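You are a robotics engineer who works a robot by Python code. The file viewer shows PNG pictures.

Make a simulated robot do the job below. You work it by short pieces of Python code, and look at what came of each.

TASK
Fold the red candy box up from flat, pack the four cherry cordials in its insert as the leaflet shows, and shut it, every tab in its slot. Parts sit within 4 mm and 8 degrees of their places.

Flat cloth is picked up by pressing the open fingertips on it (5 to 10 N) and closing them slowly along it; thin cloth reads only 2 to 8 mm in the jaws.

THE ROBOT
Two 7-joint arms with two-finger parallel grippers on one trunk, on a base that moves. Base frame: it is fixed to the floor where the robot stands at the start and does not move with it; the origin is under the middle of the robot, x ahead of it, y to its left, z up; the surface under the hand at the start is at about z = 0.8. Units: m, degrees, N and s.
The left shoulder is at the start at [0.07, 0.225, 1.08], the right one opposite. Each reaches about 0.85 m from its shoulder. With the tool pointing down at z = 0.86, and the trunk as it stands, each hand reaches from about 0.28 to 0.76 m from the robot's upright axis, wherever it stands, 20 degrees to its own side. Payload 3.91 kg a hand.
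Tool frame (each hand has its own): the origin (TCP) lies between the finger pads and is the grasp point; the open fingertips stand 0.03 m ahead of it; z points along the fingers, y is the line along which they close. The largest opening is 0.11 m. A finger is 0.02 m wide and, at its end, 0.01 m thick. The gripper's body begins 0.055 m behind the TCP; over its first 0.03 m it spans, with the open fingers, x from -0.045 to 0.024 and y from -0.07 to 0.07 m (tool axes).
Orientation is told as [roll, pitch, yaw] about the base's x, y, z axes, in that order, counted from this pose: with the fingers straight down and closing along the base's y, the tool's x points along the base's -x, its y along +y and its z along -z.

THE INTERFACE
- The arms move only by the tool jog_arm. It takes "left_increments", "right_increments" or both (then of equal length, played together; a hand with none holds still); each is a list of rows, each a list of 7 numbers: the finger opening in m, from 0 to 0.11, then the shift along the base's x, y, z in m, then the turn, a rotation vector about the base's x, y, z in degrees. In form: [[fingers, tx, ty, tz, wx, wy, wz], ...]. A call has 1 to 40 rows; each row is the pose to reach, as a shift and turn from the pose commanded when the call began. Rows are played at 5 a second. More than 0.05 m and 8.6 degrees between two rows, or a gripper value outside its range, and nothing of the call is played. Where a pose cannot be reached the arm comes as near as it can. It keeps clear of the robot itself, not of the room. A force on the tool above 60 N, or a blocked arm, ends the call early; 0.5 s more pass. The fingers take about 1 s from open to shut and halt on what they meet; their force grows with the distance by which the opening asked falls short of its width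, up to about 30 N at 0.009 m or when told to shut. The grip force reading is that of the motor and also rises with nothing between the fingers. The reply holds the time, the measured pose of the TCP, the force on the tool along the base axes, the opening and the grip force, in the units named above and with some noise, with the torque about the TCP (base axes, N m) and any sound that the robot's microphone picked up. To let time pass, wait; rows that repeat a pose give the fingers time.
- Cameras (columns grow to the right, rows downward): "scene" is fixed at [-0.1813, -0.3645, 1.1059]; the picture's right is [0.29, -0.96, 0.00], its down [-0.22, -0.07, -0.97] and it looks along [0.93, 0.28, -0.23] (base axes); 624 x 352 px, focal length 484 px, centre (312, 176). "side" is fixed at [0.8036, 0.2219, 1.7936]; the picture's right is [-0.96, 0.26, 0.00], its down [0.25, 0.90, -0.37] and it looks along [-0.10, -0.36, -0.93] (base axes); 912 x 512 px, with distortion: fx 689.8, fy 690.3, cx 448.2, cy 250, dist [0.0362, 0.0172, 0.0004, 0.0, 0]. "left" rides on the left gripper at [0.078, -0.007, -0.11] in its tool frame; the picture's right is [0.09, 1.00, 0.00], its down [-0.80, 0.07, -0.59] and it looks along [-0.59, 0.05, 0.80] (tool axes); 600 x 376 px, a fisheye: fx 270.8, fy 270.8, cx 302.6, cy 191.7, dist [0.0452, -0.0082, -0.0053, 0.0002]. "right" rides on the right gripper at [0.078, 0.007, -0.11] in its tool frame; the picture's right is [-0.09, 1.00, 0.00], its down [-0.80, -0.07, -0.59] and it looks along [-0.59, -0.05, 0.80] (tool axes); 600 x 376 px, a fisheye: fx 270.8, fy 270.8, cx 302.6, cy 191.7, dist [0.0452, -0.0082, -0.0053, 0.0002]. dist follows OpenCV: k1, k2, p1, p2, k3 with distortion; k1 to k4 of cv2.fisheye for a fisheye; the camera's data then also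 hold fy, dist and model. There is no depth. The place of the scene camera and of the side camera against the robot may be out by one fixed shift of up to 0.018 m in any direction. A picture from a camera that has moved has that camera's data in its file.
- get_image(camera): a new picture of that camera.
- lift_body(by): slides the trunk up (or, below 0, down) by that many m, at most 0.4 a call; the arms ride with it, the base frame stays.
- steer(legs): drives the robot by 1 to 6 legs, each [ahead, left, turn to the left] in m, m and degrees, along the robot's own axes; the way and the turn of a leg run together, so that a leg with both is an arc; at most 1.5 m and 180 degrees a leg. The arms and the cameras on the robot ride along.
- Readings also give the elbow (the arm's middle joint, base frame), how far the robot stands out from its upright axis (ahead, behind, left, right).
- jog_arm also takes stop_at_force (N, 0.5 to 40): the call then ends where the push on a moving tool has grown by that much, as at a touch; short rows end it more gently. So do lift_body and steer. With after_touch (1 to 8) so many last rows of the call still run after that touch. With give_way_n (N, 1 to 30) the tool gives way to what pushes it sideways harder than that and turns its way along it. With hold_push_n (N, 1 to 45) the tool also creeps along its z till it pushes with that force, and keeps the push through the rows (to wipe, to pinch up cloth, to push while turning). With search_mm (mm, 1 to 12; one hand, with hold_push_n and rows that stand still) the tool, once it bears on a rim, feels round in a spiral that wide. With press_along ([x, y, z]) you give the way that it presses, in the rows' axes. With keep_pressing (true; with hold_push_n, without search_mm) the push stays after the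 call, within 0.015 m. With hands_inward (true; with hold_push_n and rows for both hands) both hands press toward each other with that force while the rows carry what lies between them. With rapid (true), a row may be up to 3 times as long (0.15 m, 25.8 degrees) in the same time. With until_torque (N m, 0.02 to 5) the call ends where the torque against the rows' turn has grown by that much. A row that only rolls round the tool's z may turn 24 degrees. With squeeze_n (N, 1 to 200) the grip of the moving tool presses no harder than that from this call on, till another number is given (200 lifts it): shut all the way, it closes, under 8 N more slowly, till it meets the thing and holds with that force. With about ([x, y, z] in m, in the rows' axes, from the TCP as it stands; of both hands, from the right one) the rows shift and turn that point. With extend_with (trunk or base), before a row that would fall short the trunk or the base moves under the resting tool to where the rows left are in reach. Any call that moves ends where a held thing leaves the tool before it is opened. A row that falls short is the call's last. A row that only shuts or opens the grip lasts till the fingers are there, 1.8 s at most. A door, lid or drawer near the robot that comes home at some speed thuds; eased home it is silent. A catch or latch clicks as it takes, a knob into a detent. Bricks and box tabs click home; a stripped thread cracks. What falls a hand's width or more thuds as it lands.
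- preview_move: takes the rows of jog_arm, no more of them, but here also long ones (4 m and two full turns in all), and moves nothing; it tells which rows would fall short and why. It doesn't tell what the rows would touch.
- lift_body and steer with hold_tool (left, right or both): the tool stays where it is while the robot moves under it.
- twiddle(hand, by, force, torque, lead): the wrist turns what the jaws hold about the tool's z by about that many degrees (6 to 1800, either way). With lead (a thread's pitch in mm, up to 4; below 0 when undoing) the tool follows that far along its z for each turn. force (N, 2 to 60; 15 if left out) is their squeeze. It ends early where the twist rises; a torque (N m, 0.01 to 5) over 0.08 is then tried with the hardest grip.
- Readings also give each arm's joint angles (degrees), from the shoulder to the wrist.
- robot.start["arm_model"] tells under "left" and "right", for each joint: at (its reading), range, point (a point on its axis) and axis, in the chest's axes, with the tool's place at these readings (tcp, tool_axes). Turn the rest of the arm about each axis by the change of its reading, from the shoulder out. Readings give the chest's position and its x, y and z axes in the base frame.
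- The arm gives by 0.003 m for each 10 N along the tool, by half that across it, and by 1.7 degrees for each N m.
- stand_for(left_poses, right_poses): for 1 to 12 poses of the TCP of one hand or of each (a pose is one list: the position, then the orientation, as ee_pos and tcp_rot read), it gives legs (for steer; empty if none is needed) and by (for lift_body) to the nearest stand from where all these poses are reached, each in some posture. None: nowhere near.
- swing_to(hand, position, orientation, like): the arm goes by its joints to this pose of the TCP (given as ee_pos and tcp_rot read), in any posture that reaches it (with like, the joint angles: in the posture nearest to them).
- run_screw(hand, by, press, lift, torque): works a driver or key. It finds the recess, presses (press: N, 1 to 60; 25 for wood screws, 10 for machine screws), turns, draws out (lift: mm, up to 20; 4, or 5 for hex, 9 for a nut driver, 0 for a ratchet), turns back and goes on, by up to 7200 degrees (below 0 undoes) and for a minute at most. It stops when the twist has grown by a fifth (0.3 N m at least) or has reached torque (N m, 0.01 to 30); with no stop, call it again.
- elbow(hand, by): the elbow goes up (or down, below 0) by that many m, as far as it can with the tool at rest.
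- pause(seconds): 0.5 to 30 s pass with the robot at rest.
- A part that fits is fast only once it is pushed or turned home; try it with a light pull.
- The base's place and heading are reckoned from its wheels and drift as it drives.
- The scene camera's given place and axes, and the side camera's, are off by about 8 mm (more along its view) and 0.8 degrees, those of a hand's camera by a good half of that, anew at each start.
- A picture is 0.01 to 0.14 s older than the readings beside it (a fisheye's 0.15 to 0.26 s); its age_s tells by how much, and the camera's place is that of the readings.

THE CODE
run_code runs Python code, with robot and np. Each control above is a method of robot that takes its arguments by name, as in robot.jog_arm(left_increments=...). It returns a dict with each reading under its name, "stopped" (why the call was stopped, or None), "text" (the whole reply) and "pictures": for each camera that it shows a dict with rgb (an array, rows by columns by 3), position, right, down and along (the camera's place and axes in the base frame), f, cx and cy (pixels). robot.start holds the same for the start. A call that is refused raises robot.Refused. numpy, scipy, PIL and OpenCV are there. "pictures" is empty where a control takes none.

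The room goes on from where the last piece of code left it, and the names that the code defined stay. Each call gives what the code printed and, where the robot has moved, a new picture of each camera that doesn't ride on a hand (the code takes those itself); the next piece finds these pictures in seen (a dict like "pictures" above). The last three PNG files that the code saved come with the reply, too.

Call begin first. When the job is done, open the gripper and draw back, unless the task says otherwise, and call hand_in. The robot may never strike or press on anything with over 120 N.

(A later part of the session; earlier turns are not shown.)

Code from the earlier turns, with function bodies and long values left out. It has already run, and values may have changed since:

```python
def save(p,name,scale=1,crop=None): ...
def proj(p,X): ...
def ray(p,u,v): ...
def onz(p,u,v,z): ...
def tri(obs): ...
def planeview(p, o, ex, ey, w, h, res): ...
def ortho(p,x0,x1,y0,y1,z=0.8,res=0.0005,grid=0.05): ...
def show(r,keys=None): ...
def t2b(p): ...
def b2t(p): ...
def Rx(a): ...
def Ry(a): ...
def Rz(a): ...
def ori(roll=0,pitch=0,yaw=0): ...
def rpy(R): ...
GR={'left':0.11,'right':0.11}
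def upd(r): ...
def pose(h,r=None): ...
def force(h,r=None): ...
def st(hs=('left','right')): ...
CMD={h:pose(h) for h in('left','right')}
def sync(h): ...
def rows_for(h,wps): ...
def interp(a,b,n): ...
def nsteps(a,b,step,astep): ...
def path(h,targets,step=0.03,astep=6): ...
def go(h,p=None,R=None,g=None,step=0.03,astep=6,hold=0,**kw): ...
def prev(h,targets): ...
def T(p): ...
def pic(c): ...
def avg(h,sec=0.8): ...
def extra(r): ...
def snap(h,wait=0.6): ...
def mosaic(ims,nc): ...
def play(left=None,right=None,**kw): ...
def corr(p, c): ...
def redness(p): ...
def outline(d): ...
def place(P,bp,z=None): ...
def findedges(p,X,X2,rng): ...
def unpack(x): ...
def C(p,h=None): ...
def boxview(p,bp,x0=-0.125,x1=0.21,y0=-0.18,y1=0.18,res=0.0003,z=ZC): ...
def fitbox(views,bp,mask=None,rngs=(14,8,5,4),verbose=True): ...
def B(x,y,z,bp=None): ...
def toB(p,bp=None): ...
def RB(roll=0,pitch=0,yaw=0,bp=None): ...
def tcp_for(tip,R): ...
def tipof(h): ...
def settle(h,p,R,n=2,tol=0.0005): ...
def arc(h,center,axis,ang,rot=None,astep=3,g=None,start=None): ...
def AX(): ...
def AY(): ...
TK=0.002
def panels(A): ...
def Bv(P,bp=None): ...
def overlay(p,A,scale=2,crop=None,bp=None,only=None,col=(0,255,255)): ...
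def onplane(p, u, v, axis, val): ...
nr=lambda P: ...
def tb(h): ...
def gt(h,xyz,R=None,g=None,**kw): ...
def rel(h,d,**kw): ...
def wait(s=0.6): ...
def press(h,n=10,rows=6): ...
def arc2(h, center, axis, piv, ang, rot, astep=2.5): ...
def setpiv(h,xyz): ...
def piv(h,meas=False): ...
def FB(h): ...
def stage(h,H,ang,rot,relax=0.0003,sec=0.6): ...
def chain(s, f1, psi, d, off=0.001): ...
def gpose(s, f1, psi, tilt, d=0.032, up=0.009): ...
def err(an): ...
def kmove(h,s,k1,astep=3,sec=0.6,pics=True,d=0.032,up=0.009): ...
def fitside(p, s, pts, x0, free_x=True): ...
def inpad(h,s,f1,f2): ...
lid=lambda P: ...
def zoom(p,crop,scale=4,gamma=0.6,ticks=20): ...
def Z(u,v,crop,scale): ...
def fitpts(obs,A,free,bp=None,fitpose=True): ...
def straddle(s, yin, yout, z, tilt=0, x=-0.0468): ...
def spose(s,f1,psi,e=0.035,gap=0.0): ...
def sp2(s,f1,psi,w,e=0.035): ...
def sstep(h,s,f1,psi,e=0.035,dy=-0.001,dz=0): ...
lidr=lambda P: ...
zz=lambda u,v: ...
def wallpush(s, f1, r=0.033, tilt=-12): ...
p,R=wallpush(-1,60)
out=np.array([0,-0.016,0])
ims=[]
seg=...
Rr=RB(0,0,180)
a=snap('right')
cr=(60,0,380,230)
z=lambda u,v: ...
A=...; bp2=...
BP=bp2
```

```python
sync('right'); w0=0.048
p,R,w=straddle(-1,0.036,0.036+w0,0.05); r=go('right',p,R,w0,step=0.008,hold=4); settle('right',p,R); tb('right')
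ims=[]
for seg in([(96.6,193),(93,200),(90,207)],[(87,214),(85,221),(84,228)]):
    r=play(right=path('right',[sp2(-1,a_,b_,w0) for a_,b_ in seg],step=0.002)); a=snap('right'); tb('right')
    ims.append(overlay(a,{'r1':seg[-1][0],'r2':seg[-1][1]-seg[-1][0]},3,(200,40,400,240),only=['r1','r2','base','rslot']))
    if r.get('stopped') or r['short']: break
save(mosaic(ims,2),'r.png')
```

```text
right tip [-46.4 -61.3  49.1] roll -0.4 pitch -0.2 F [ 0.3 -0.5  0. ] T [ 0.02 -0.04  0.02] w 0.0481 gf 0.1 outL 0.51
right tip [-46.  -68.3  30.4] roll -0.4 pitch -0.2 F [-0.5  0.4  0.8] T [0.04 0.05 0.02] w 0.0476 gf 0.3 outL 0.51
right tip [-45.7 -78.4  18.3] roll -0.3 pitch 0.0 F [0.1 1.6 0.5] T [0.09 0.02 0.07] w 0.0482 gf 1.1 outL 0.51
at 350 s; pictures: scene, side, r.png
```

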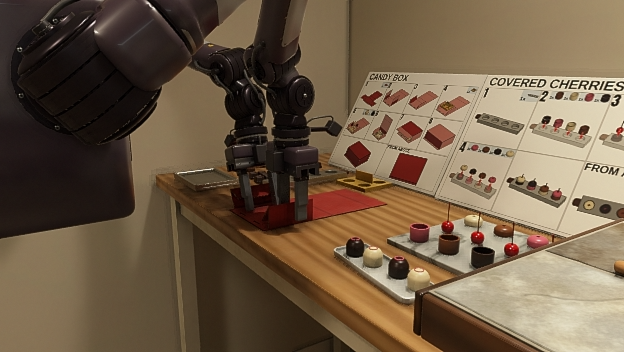

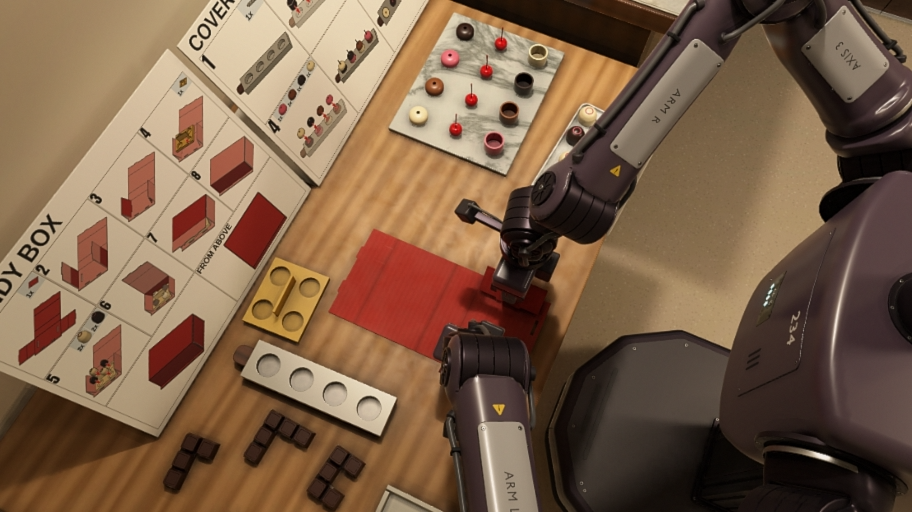

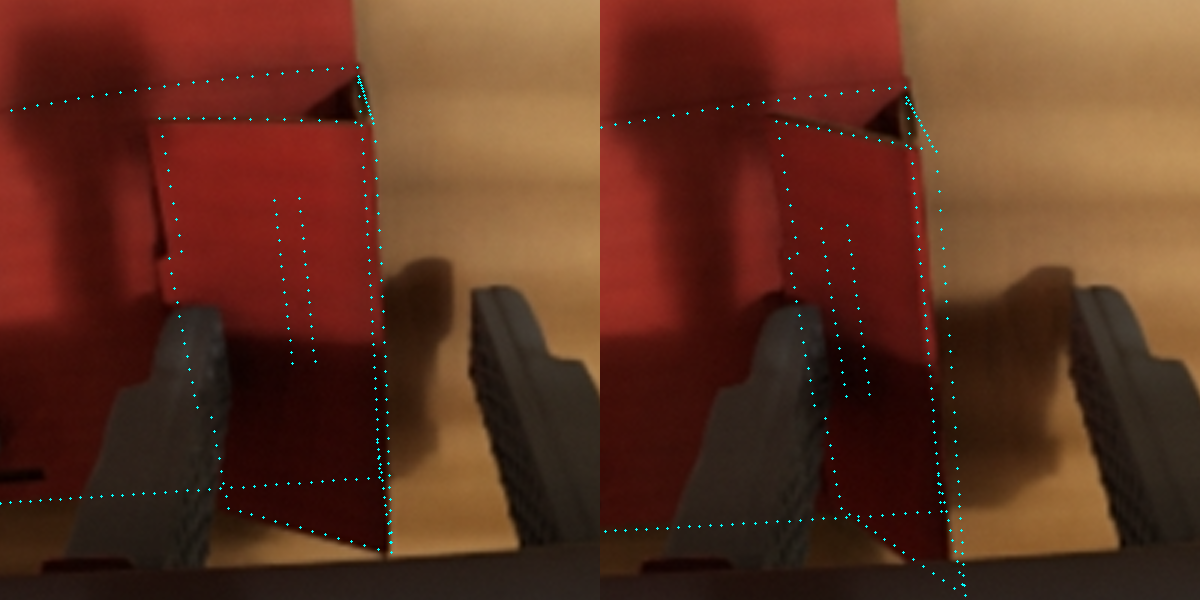

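```python
for w_ in(0.0435,0.039,0.0345,0.030,0.0255):
    p,R,w=sp2(-1,84,228,w_); play(right=[(CMD['right'][0],R,w),(p,R,w),(p,R,w)])
wait(); tb('right')
ims=[sstep('right',-1,*k,dy=0.0) for k in[(86,240),(90,249)]]
save(mosaic(ims,2),'r.png')
```

```text
right tip [-45.8 -67.6  19.7] roll 0.0 pitch -0.0 F [-0.3  1.3  1.1] T [ 0.03 -0.02 -0.03] w 0.0257 gf 0.7 outL 0.51
(86, 240) w 0.0212 right tip [-46.1 -69.6  15.4] roll -0.3 pitch -0.3 F [-0.3  1.9  1. ] T [ 0.06  0.   -0.02] w 0.021 gf 0.4 outL 0.51
  >> heard: click
(90, 249) w 0.0164 right tip [-46.2 -68.1  11.8] roll -0.5 pitch -0.3 F [-0.4  1.  -0.5] T [-0.02 -0.01 -0.01] w 0.0188 gf 0.0 outL 0.509
at 360 s; pictures: scene, side, r.png
```

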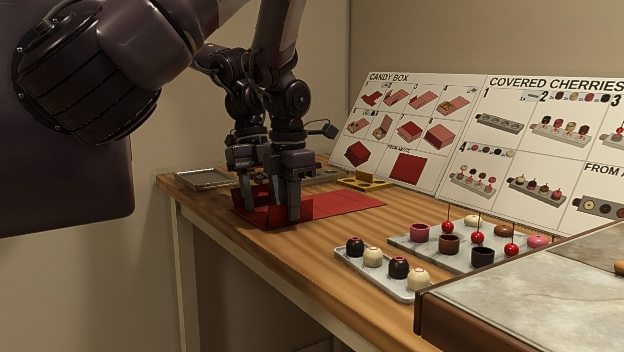

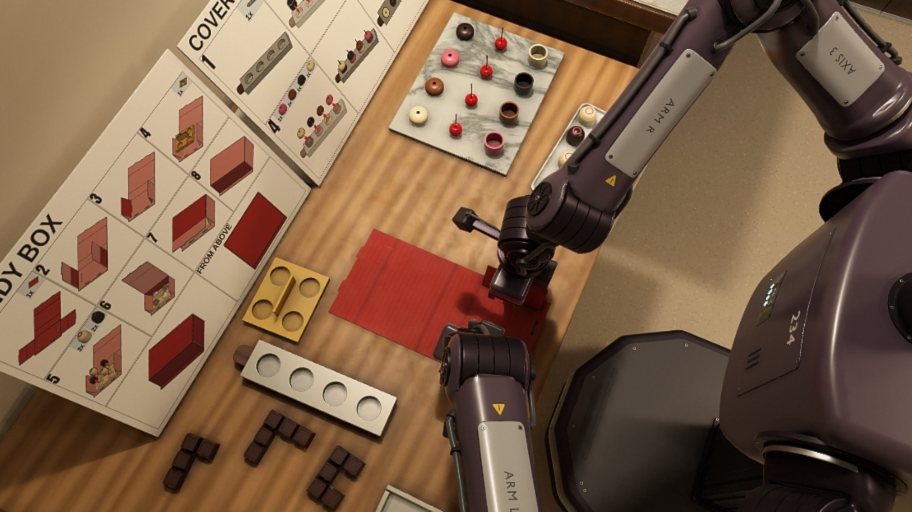

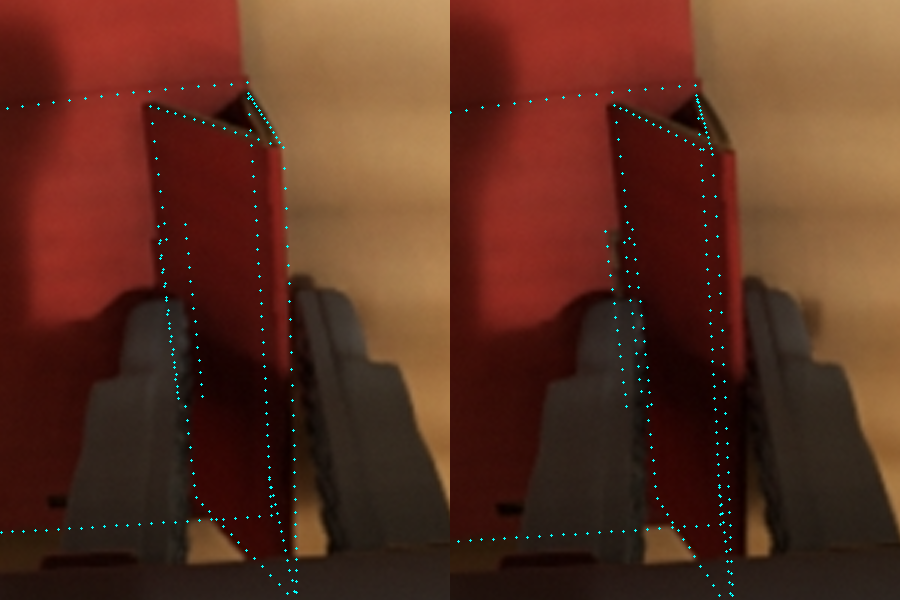

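```python
p,R,w=straddle(-1,0.0605,0.0757,0.012); play(right=[(p,R,w)]*5); wait(3); tb('right'); a0=snap('right',0)
go('right',g=0.04,hold=4); a1=snap('right',1); tb('right')
gt('right',(-0.0468,-0.068,0.07),step=0.015); a=snap('right')
save(np.hstack([zoom(q,(235,30,385,240),3) for q in(a0,a1,a)]),'r.png')
```

```text
STOPPED: stopped in row 4 (right hand): the held thing left the tool; the commanded pose is now the measured one
right tip [-45.5 -69.1  13.3] roll -0.4 pitch -0.1 F [ 0.4  2.6 -0.4] T [ 0.21 -0.03 -0.02] w 0.0163 gf 0.2 outL 0.509
right tip [-45.6 -68.8  13.1] roll -0.4 pitch -0.1 F [-0.2 -0.7  0.5] T [0.   0.   0.03] w 0.0402 gf 0.1 outL 0.509
at 370 s; pictures: scene, side, r.png
```

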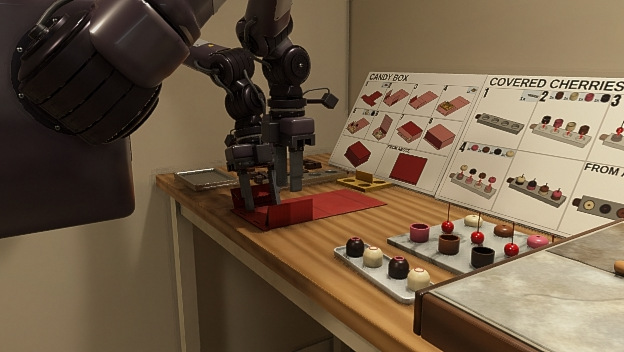

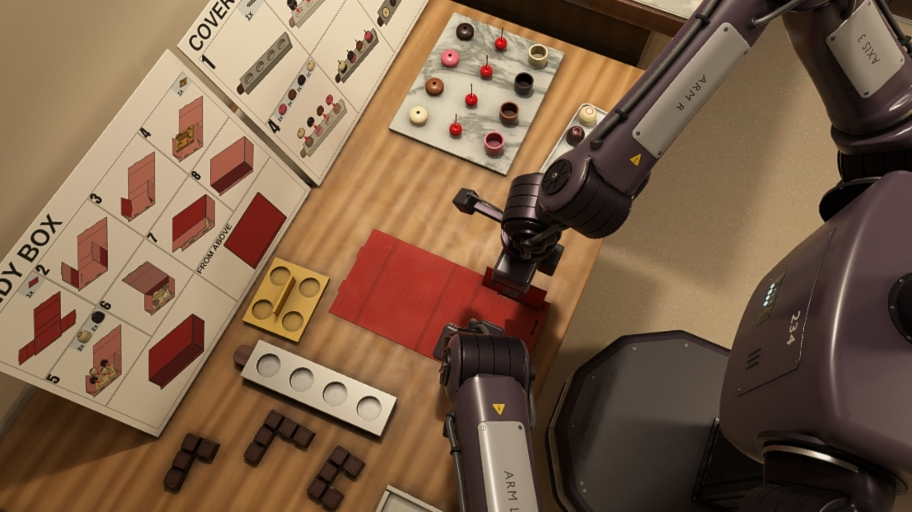

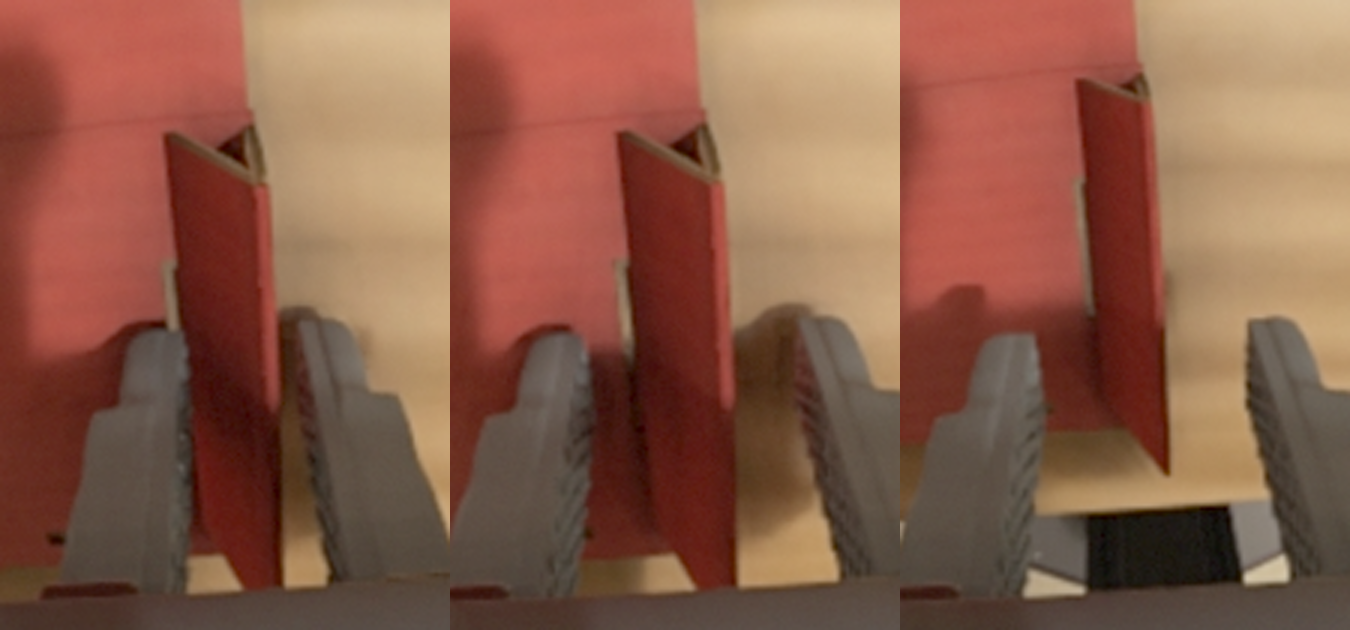

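```python
sync('left'); sync('right')
rel('left',(0,-0.002,0.008),step=0.004)
play(left=path('left',[(tcp_for(B(-0.047,0.03,0.075),RB(-18,0,-90)),None),(tcp_for(B(-0.047,0.075,0.08),RB(-12,0,-90)),RB(-12,0,-90))],step=0.02),
     right=path('right',[(tcp_for(B(-0.047,-0.10,0.085),RB(0,0,180)),None),(None,RB(0,0,135)),(None,RB(0,0,90),0.05)]))
r=upd(robot.steer(legs=[[0,-0.02,0]],hold_tool='both')); extra(r); print(b2t(r['robot x, y, heading'][:2]+[0]),r['stands out']); sync('left'); sync('right')
Rr=RB(15,0,90)
gt('right',(-0.047,-0.028,0.07),Rr,step=0.02); gt('right',(-0.047,-0.028,0.013),Rr,step=0.015); gt('right',(-0.047,-0.028,0.0),Rr,step=0.0015,stop_at_force=3); press('right',14); tb('right')
b=snap('left'); BP=fitbox([b],BP,lidr); A.update(r1=89,r2=159)
save(overlay(b,A,2,(0,0,600,240)),'r.png')
```

```text
[0.10632534 0.31231166 0.        ] [0.483, 0.265, 0.529, 0.328]
STOPPED: stopped in row 9 (right hand): the force on the tool changed by as much as was asked; the commanded pose now l
right tip [-49.5 -25.3   4.1] roll 15.1 pitch -0.0 F [ 0.1 -1.9 13.3] T [-0.09  0.01  0.06] w 0.0503 gf 0.0 outL 0.528
box [0.5819 0.4094] -0.65 n 22 med 0.11
at 383 s; pictures: scene, side, r.png
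```

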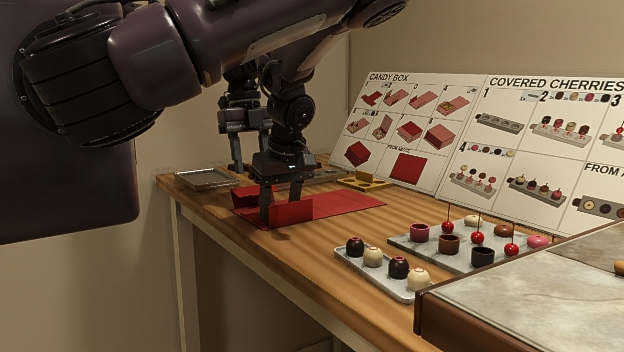

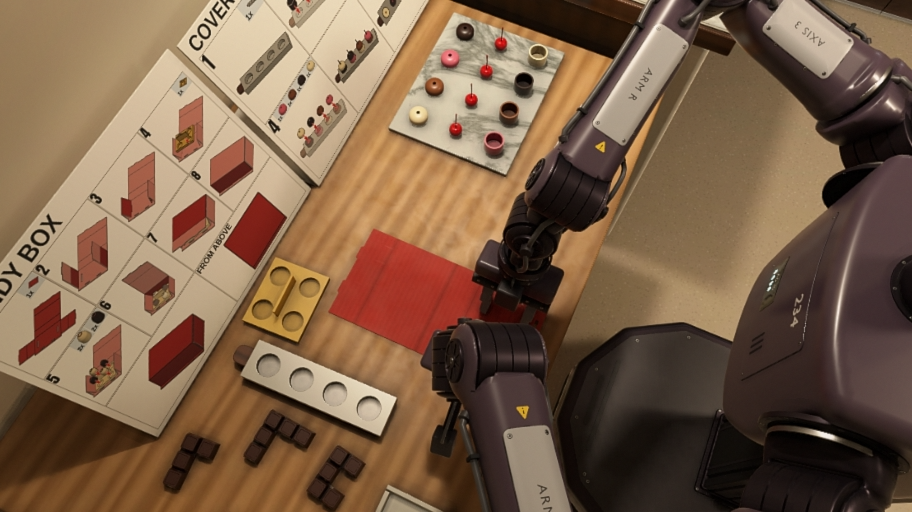

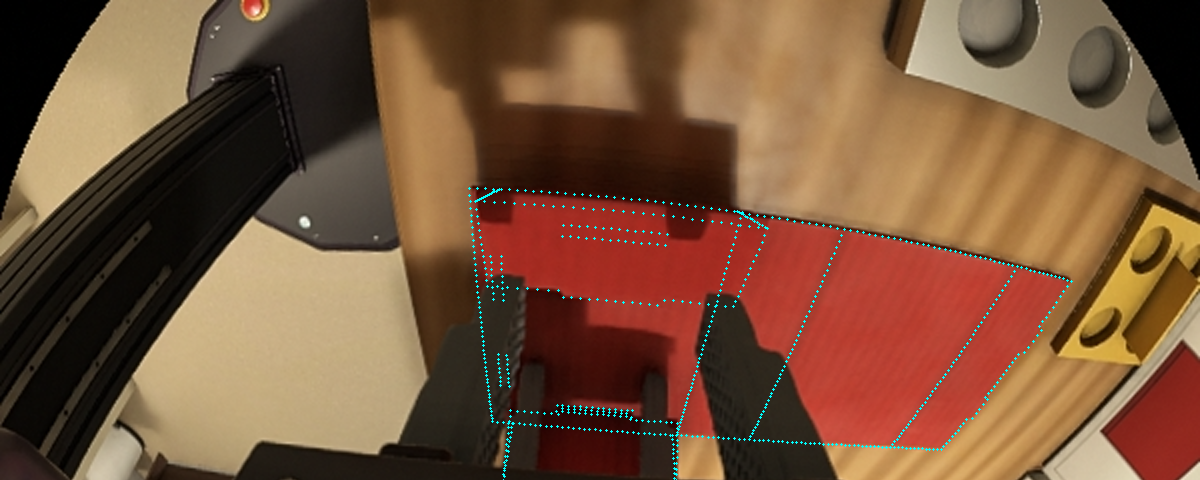

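```python
p,R=wallpush(1,66,tilt=-10); out=np.array([0,0.013,0])
go('left',p+out+[0,0,0.045],R,0.05,step=0.015); go('left',p+out,R,step=0.015); tb('left'); ims=[]
for seg in([66,78,90,100],[107,114],[119,124],[129]):
    r=play(left=path('left',[wallpush(1,f,tilt=-10) for f in seg],step=0.002)); wait(); print(seg[-1],end=' '); tb('left')
    if r.get('stopped') or r['short'] or np.linalg.norm(force('left'))>9: break
wait(4); b0=snap('left',0)
play(left=path('left',[wallpush(1,f,tilt=-10) for f in(120,110,100,90,80,70)],step=0.003))
gt('left',(-0.0468,0.11,0.08),RB(0,0,-90),step=0.015)
Rl=RB(0,0,-180)
play(left=path('left',[(None,RB(0,0,-135)),(tcp_for(B(-0.0468,0.085,0.07),Rl),Rl,0.06)]))
b=snap('left'); tb('left'); tb('right')
cr=(250,0,560,230); save(zoom(b,cr,4),'z.png'); save(overlay(b0,{'l1':129,'l2':108},2,(100,0,500,240)),'r.png')
```

```text
left tip [-47.8 112.9  30. ] roll -10.0 pitch 0.0 F [ 0.8 -1.1 -0.2] T [0.   0.01 0.03] w 0.0495 gf 0.0 outL 0.543
100 left tip [-47.8  82.1  34.6] roll -9.8 pitch 0.0 F [0.6 1.  0. ] T [ 0.03 -0.02  0.06] w 0.0495 gf 0.1 outL 0.527
114 left tip [-47.8  74.6  30.9] roll -9.8 pitch 0.0 F [0.5 2.3 0.8] T [ 0.03 -0.02  0.05] w 0.0495 gf 0.0 outL 0.522
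124 left tip [-48.4  69.7  30.3] roll -9.8 pitch -0.0 F [-0.   4.6  2.6] T [ 0.09 -0.03  0.05] w 0.0495 gf 0.1 outL 0.518
129 left tip [-47.   67.1  29. ] roll -9.8 pitch 0.0 F [0.4 3.9 2.3] T [ 0.11 -0.06  0.04] w 0.0495 gf 0.1 outL 0.517
left tip [-47.4  87.7  70.8] roll -0.0 pitch 0.1 F [ 0.2 -0.6 -0.8] T [-0.02  0.04 -0.01] w 0.0597 gf 0.0 outL 0.482
right tip [-50.  -25.3   4.1] roll 15.0 pitch -0.1 F [-2.1 -2.2 14.9] T [-0.12  0.07  0.01] w 0.0504 gf 0.4 outL 0.482
at 407 s; pictures: scene, side, z.png, r.png
```

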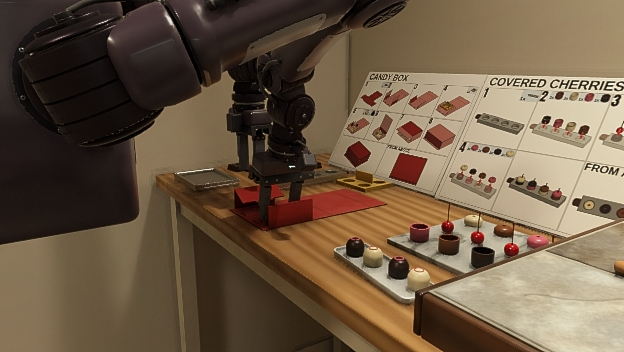

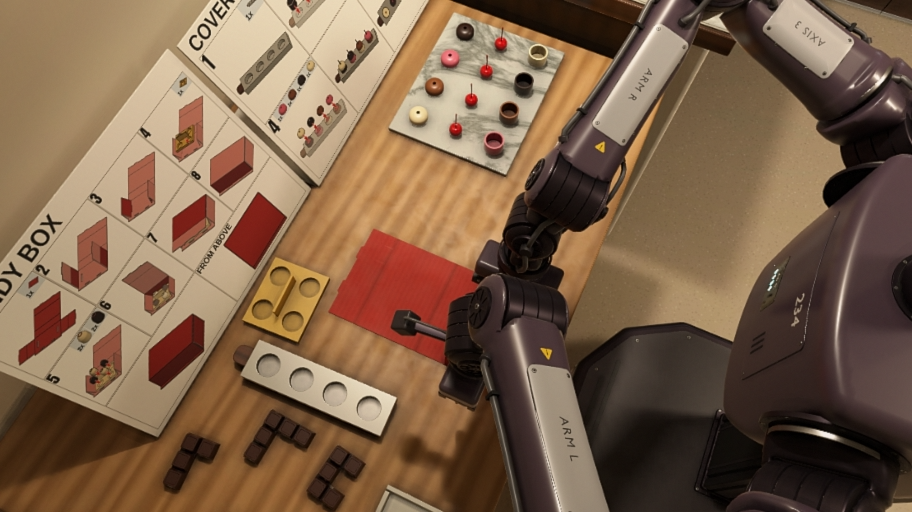

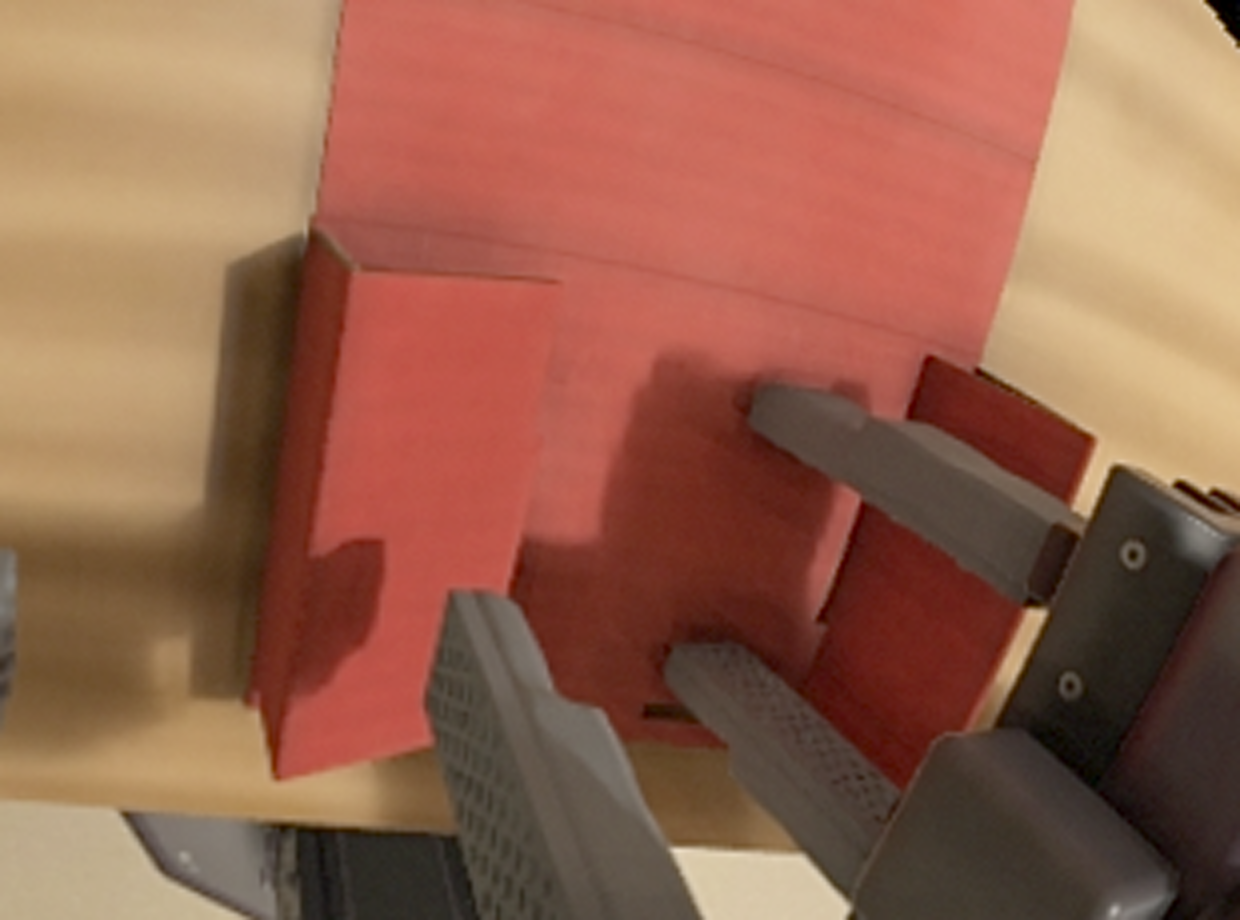

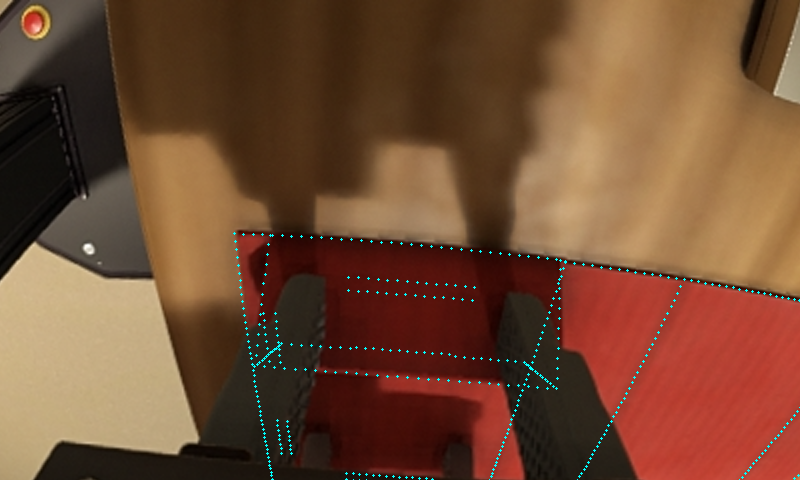

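```python
z=lambda u,v:Z(u,v,cr,4)
bp2,A=fitpts([(b,'base',2,z(312,216)),(b,'base',1,z(983,356)),(b,'b',2,z(1036,162)),(b,'base',3,z(246,705)),(b,'rfslot',0,z(646,704)),
   (b,'l2',0,z(354,268)),(b,'l2',1,z(560,282)),(b,'l2',7,z(279,779)),(b,'r2',0,z(1092,437)),(b,'r2',1,z(932,355))],{'l1':95,'l2':120,'r1':89,'r2':159},['r1','r2','l1','l2'])
BP=bp2
f1,ps=A['l1'],A['l1']+A['l2']; c=chain(1,f1,ps,0.035,0.002); print(np.round(c*1000,1))
sync('left'); w0=0.044
p,R,w=straddle(1,c[1]+0.001,c[1]+0.001+w0,0.05); r=go('left',p,R,w0,step=0.008,hold=4); settle('left',p,R); tb('left')
if not r['short']:
    seg=[(f1,ps),(f1+(85-f1)/3,ps+(228-ps)/3),(f1+(85-f1)*2/3,ps+(228-ps)*2/3),(85,228)]
    r=play(left=path('left',[sp2(1,a_,b_,w0) for a_,b_ in seg],step=0.002)); b=snap('left'); tb('left')
    save(overlay(b,{'l1':85,'l2':143},3,(200,40,400,240),only=['l1','l2','base','lslot']),'r.png')
```

```text
dpose [ 0.8 -0.7  0. ] {'l1': 94.6, 'l2': 113.2, 'r1': 93.3, 'r2': 159.2} res [-0.4 -0.3  0.1  0.6  0.8  0.2  0.1  0.9 -0.5 -0.8  0.3  0.4  0.1 -0.3
 -0.5  0.5  0.2 -0.3  0.1 -0.5]
[-46.8  39.3  29.3]
left tip [-48.   62.6  50.3] roll -0.2 pitch -0.1 F [-0.5  0.1 -0.5] T [ 0.01 -0.02  0.02] w 0.0436 gf 0.0 outL 0.467
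left tip [-47.   74.9  20.7] roll -0.3 pitch -0.1 F [ 0.4 -0.7  0.9] T [-0.04 -0.02 -0.06] w 0.0438 gf 0.6 outL 0.479
at 416 s; pictures: scene, side, r.png
```

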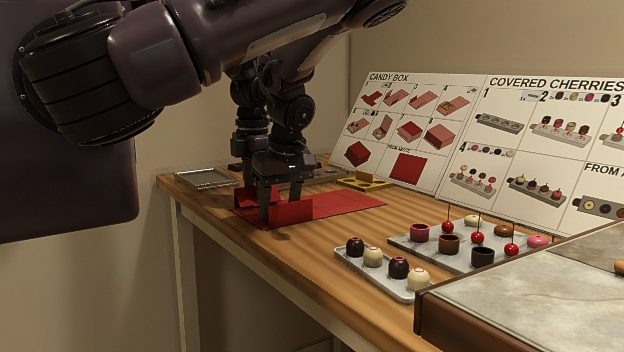

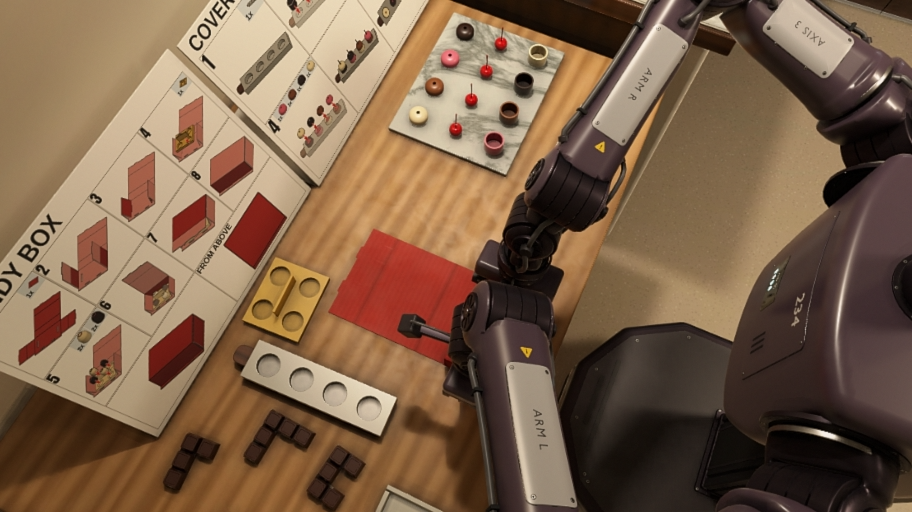

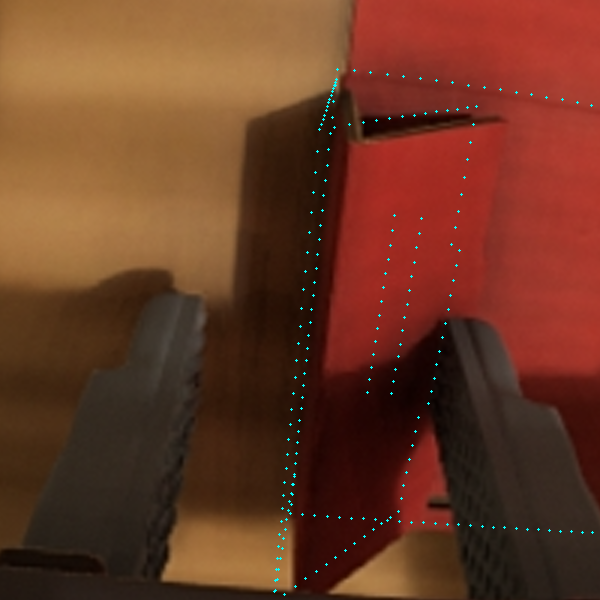

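```python
for w_ in(0.0395,0.035,0.0305,0.026):
    p,R,w=sp2(1,85,228,w_); play(left=[(CMD['left'][0],R,w),(p,R,w),(p,R,w)])
wait(); tb('left')
ims=[sstep('left',1,*k,dy=0.0) for k in[(86,240),(90,249)]]
wait(2); tb('left'); b0=snap('left',0)
save(np.hstack(ims+[zoom(b0,(235,40,385,240),3)]),'r.png')
```

```text
left tip [-46.6  67.1  20.8] roll -0.3 pitch -0.2 F [-0.1 -0.3 -0.3] T [-0.06 -0.01 -0.01] w 0.026 gf 0.2 outL 0.473
(86, 240) w 0.0212 left tip [-47.4  67.8  16.4] roll -0.4 pitch -0.0 F [-0.2 -1.3  0.1] T [-0.02 -0.01  0.04] w 0.0212 gf 0.1 outL 0.475
(90, 249) w 0.0164 left tip [-47.7  68.9  16.1] roll -0.3 pitch -0.0 F [-0.8  1.3  7. ] T [-0.16 -0.02  0.06] w 0.0179 gf 5.8 outL 0.474
left tip [-47.7  68.7  16.1] roll -0.3 pitch -0.0 F [-0.5  1.7  6. ] T [-0.16  0.02  0.03] w 0.0179 gf 5.9 outL 0.474
at 427 s; pictures: scene, side, r.png
```

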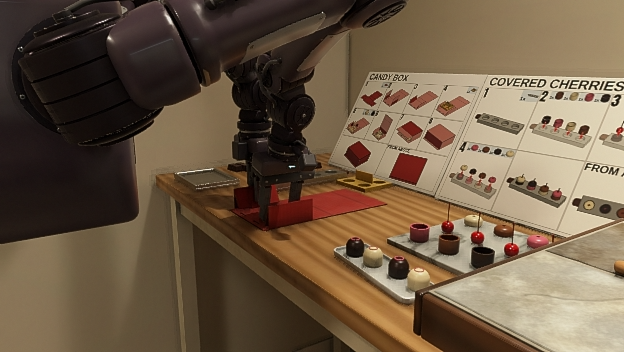

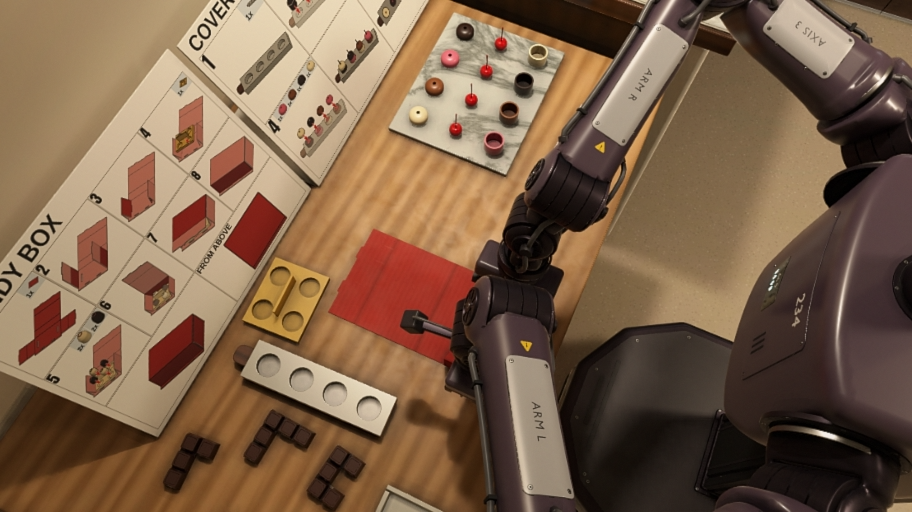

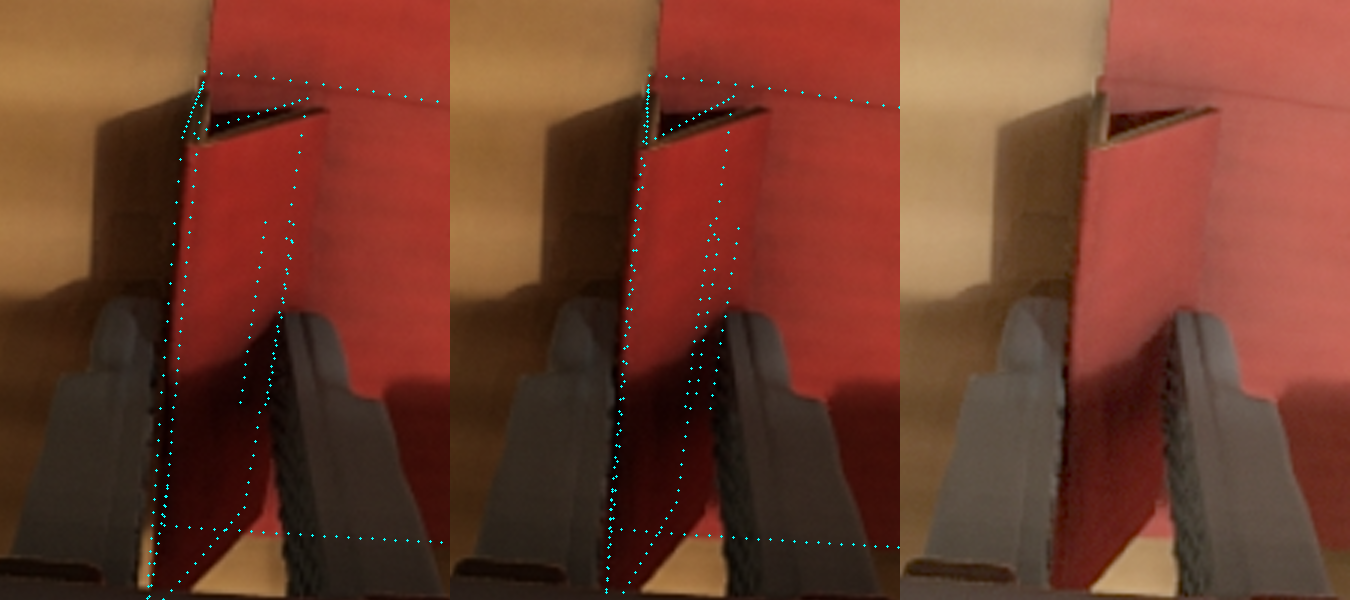

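```python
sync('left'); p0,R=CMD['left']
play(left=interp((p0,R,GR['left']),(p0+AY()*0.002+[0,0,0.0005],R,GR['left']),4)); b0=snap('left'); tb('left')
play(left=interp((CMD['left'][0],R,GR['left']),(p0+AY()*0.0022+[0,0,-0.003],R,GR['left']),4)); b1=snap('left'); tb('left')
save(np.hstack([zoom(q,(235,40,385,240),3) for q in(b0,b1)]),'r.png')
```

```text
left tip [-47.6  68.9  16.1] roll -0.5 pitch -0.2 F [ 0.6 -3.7  5.2] T [-0.24 -0.02  0.01] w 0.018 gf 5.7 outL 0.475
left tip [-47.6  69.   16. ] roll -0.6 pitch -0.2 F [-0.7 -2.9 11.5] T [-0.29  0.02  0.01] w 0.0179 gf 5.5 outL 0.475
at 430 s; pictures: scene, side, r.png
```

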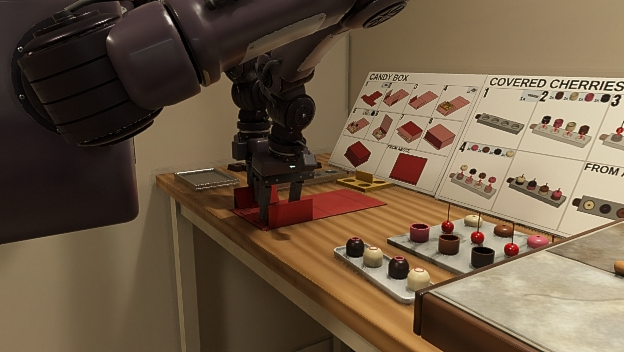

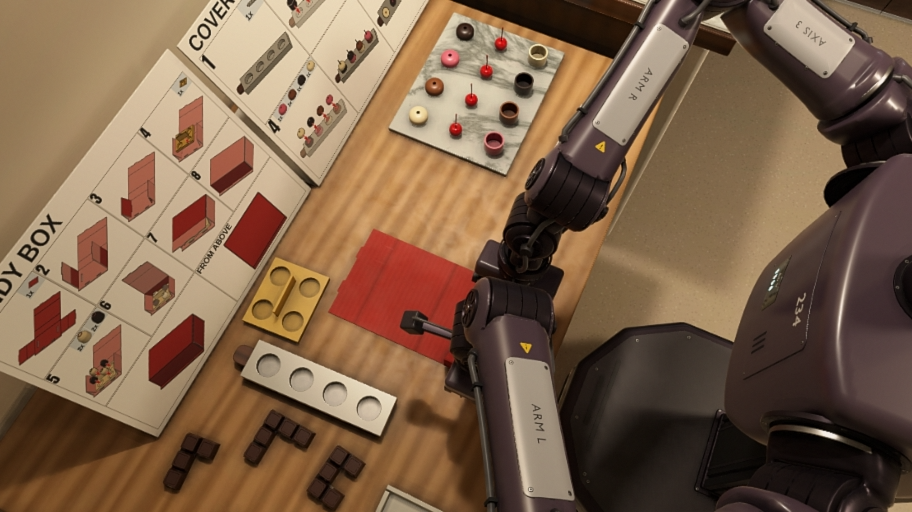

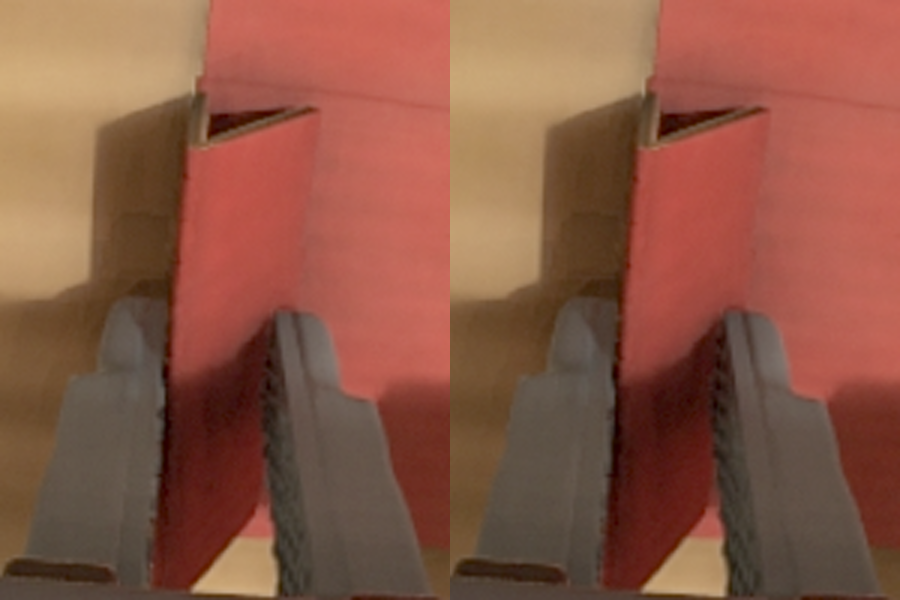

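```python
rel('left',(0,-0.001,0.006),step=0.002); wait(); tb('left')
go('left',g=0.024,hold=4); wait(); tb('left'); b0=snap('left',0)
sync('left')
p,R,w=straddle(1,0.0575,0.0815,0.0165); go('left',p,R,step=0.001); b1=snap('left'); tb('left')
p,R,w=straddle(1,0.0605,0.0845,0.0145); go('left',p,R,step=0.001); b2=snap('left'); tb('left')
save(np.hstack([zoom(q,(235,40,385,240),3) for q in(b0,b1,b2)]),'r.png')
```

```text
left tip [-47.7  69.1  16.2] roll -0.4 pitch -0.1 F [ 0.3 -2.4 -2.7] T [-0.22 -0.    0.01] w 0.018 gf 5.9 outL 0.475
left tip [-46.2  68.8  15.4] roll -0.1 pitch -0.1 F [ 0.1 -0.   0.9] T [-0.03  0.   -0.04] w 0.024 gf 0.6 outL 0.474
left tip [-47.2  69.4  16.9] roll -0.1 pitch -0.1 F [ 0.7 -1.5  1. ] T [-0.03  0.01  0.05] w 0.024 gf 0.3 outL 0.475
left tip [-48.4  73.5  15.3] roll -0.1 pitch -0.1 F [-1.1 -0.9  0.5] T [-0.08  0.01 -0.03] w 0.0243 gf 1.0 outL 0.477
at 437 s; pictures: scene, side, r.png
```

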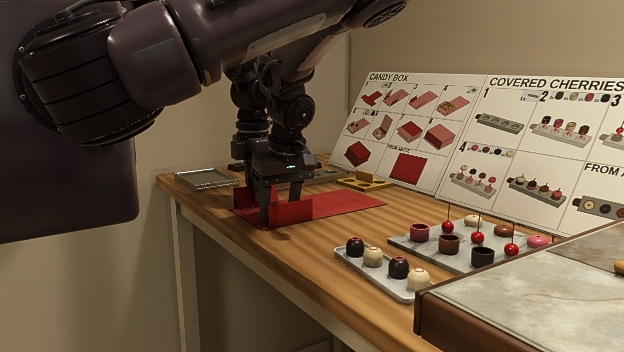

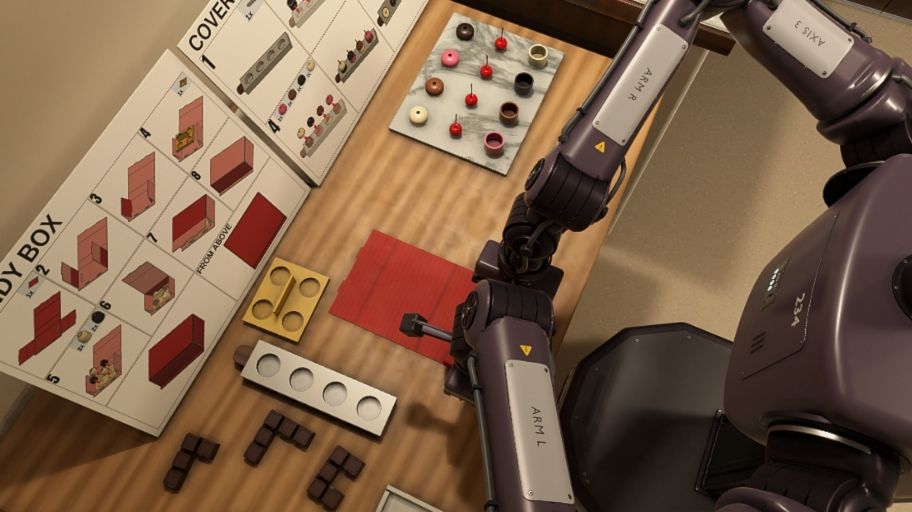

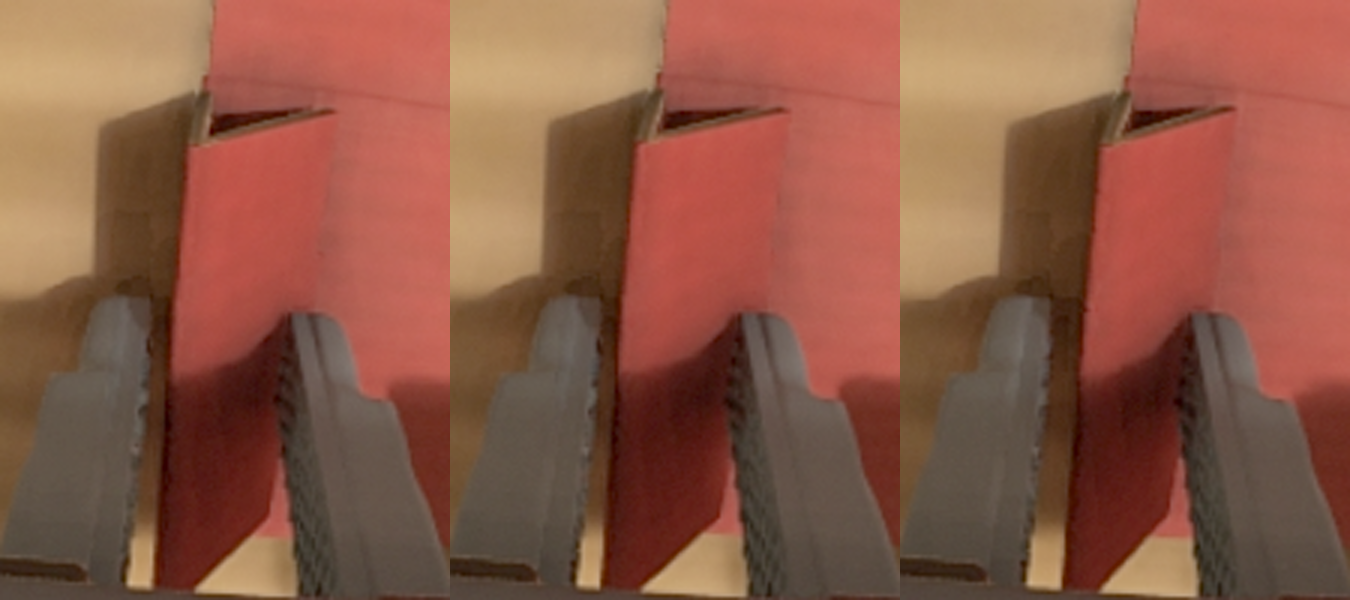

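```python
p,R,w=straddle(1,0.0625,0.0865,0.0125); go('left',p,R,step=0.001); b0=snap('left'); tb('left')
p,R,w=straddle(1,0.0625,0.0825,0.0122); play(left=[(CMD['left'][0],R,w),(p,R,w),(p,R,w),(p,R,w)]); b1=snap('left',1); tb('left')
p,R,w=straddle(1,0.0615,0.078,0.012); play(left=[(CMD['left'][0],R,w),(p,R,w),(p,R,w),(p,R,w)]); b2=snap('left',1); tb('left')
save(np.hstack([zoom(q,(235,40,385,240),3) for q in(b0,b1,b2)]),'r.png')
```

```text
>> heard: click
left tip [-48.4  75.3  13. ] roll -0.2 pitch 0.1 F [ 0.2 -2.3  1.4] T [-0.1  -0.01  0.06] w 0.0245 gf 0.8 outL 0.478
left tip [-48.6  74.3  13.3] roll -0.3 pitch 0.1 F [ 0.2 -0.8  2.8] T [-0.07 -0.04  0.  ] w 0.0208 gf 0.6 outL 0.478
left tip [-46.4  70.4  14. ] roll -0.3 pitch -0.0 F [0.3 0.4 0.4] T [ 0.02 -0.02 -0.02] w 0.0171 gf 0.5 outL 0.476
at 443 s; pictures: scene, side, r.png
```

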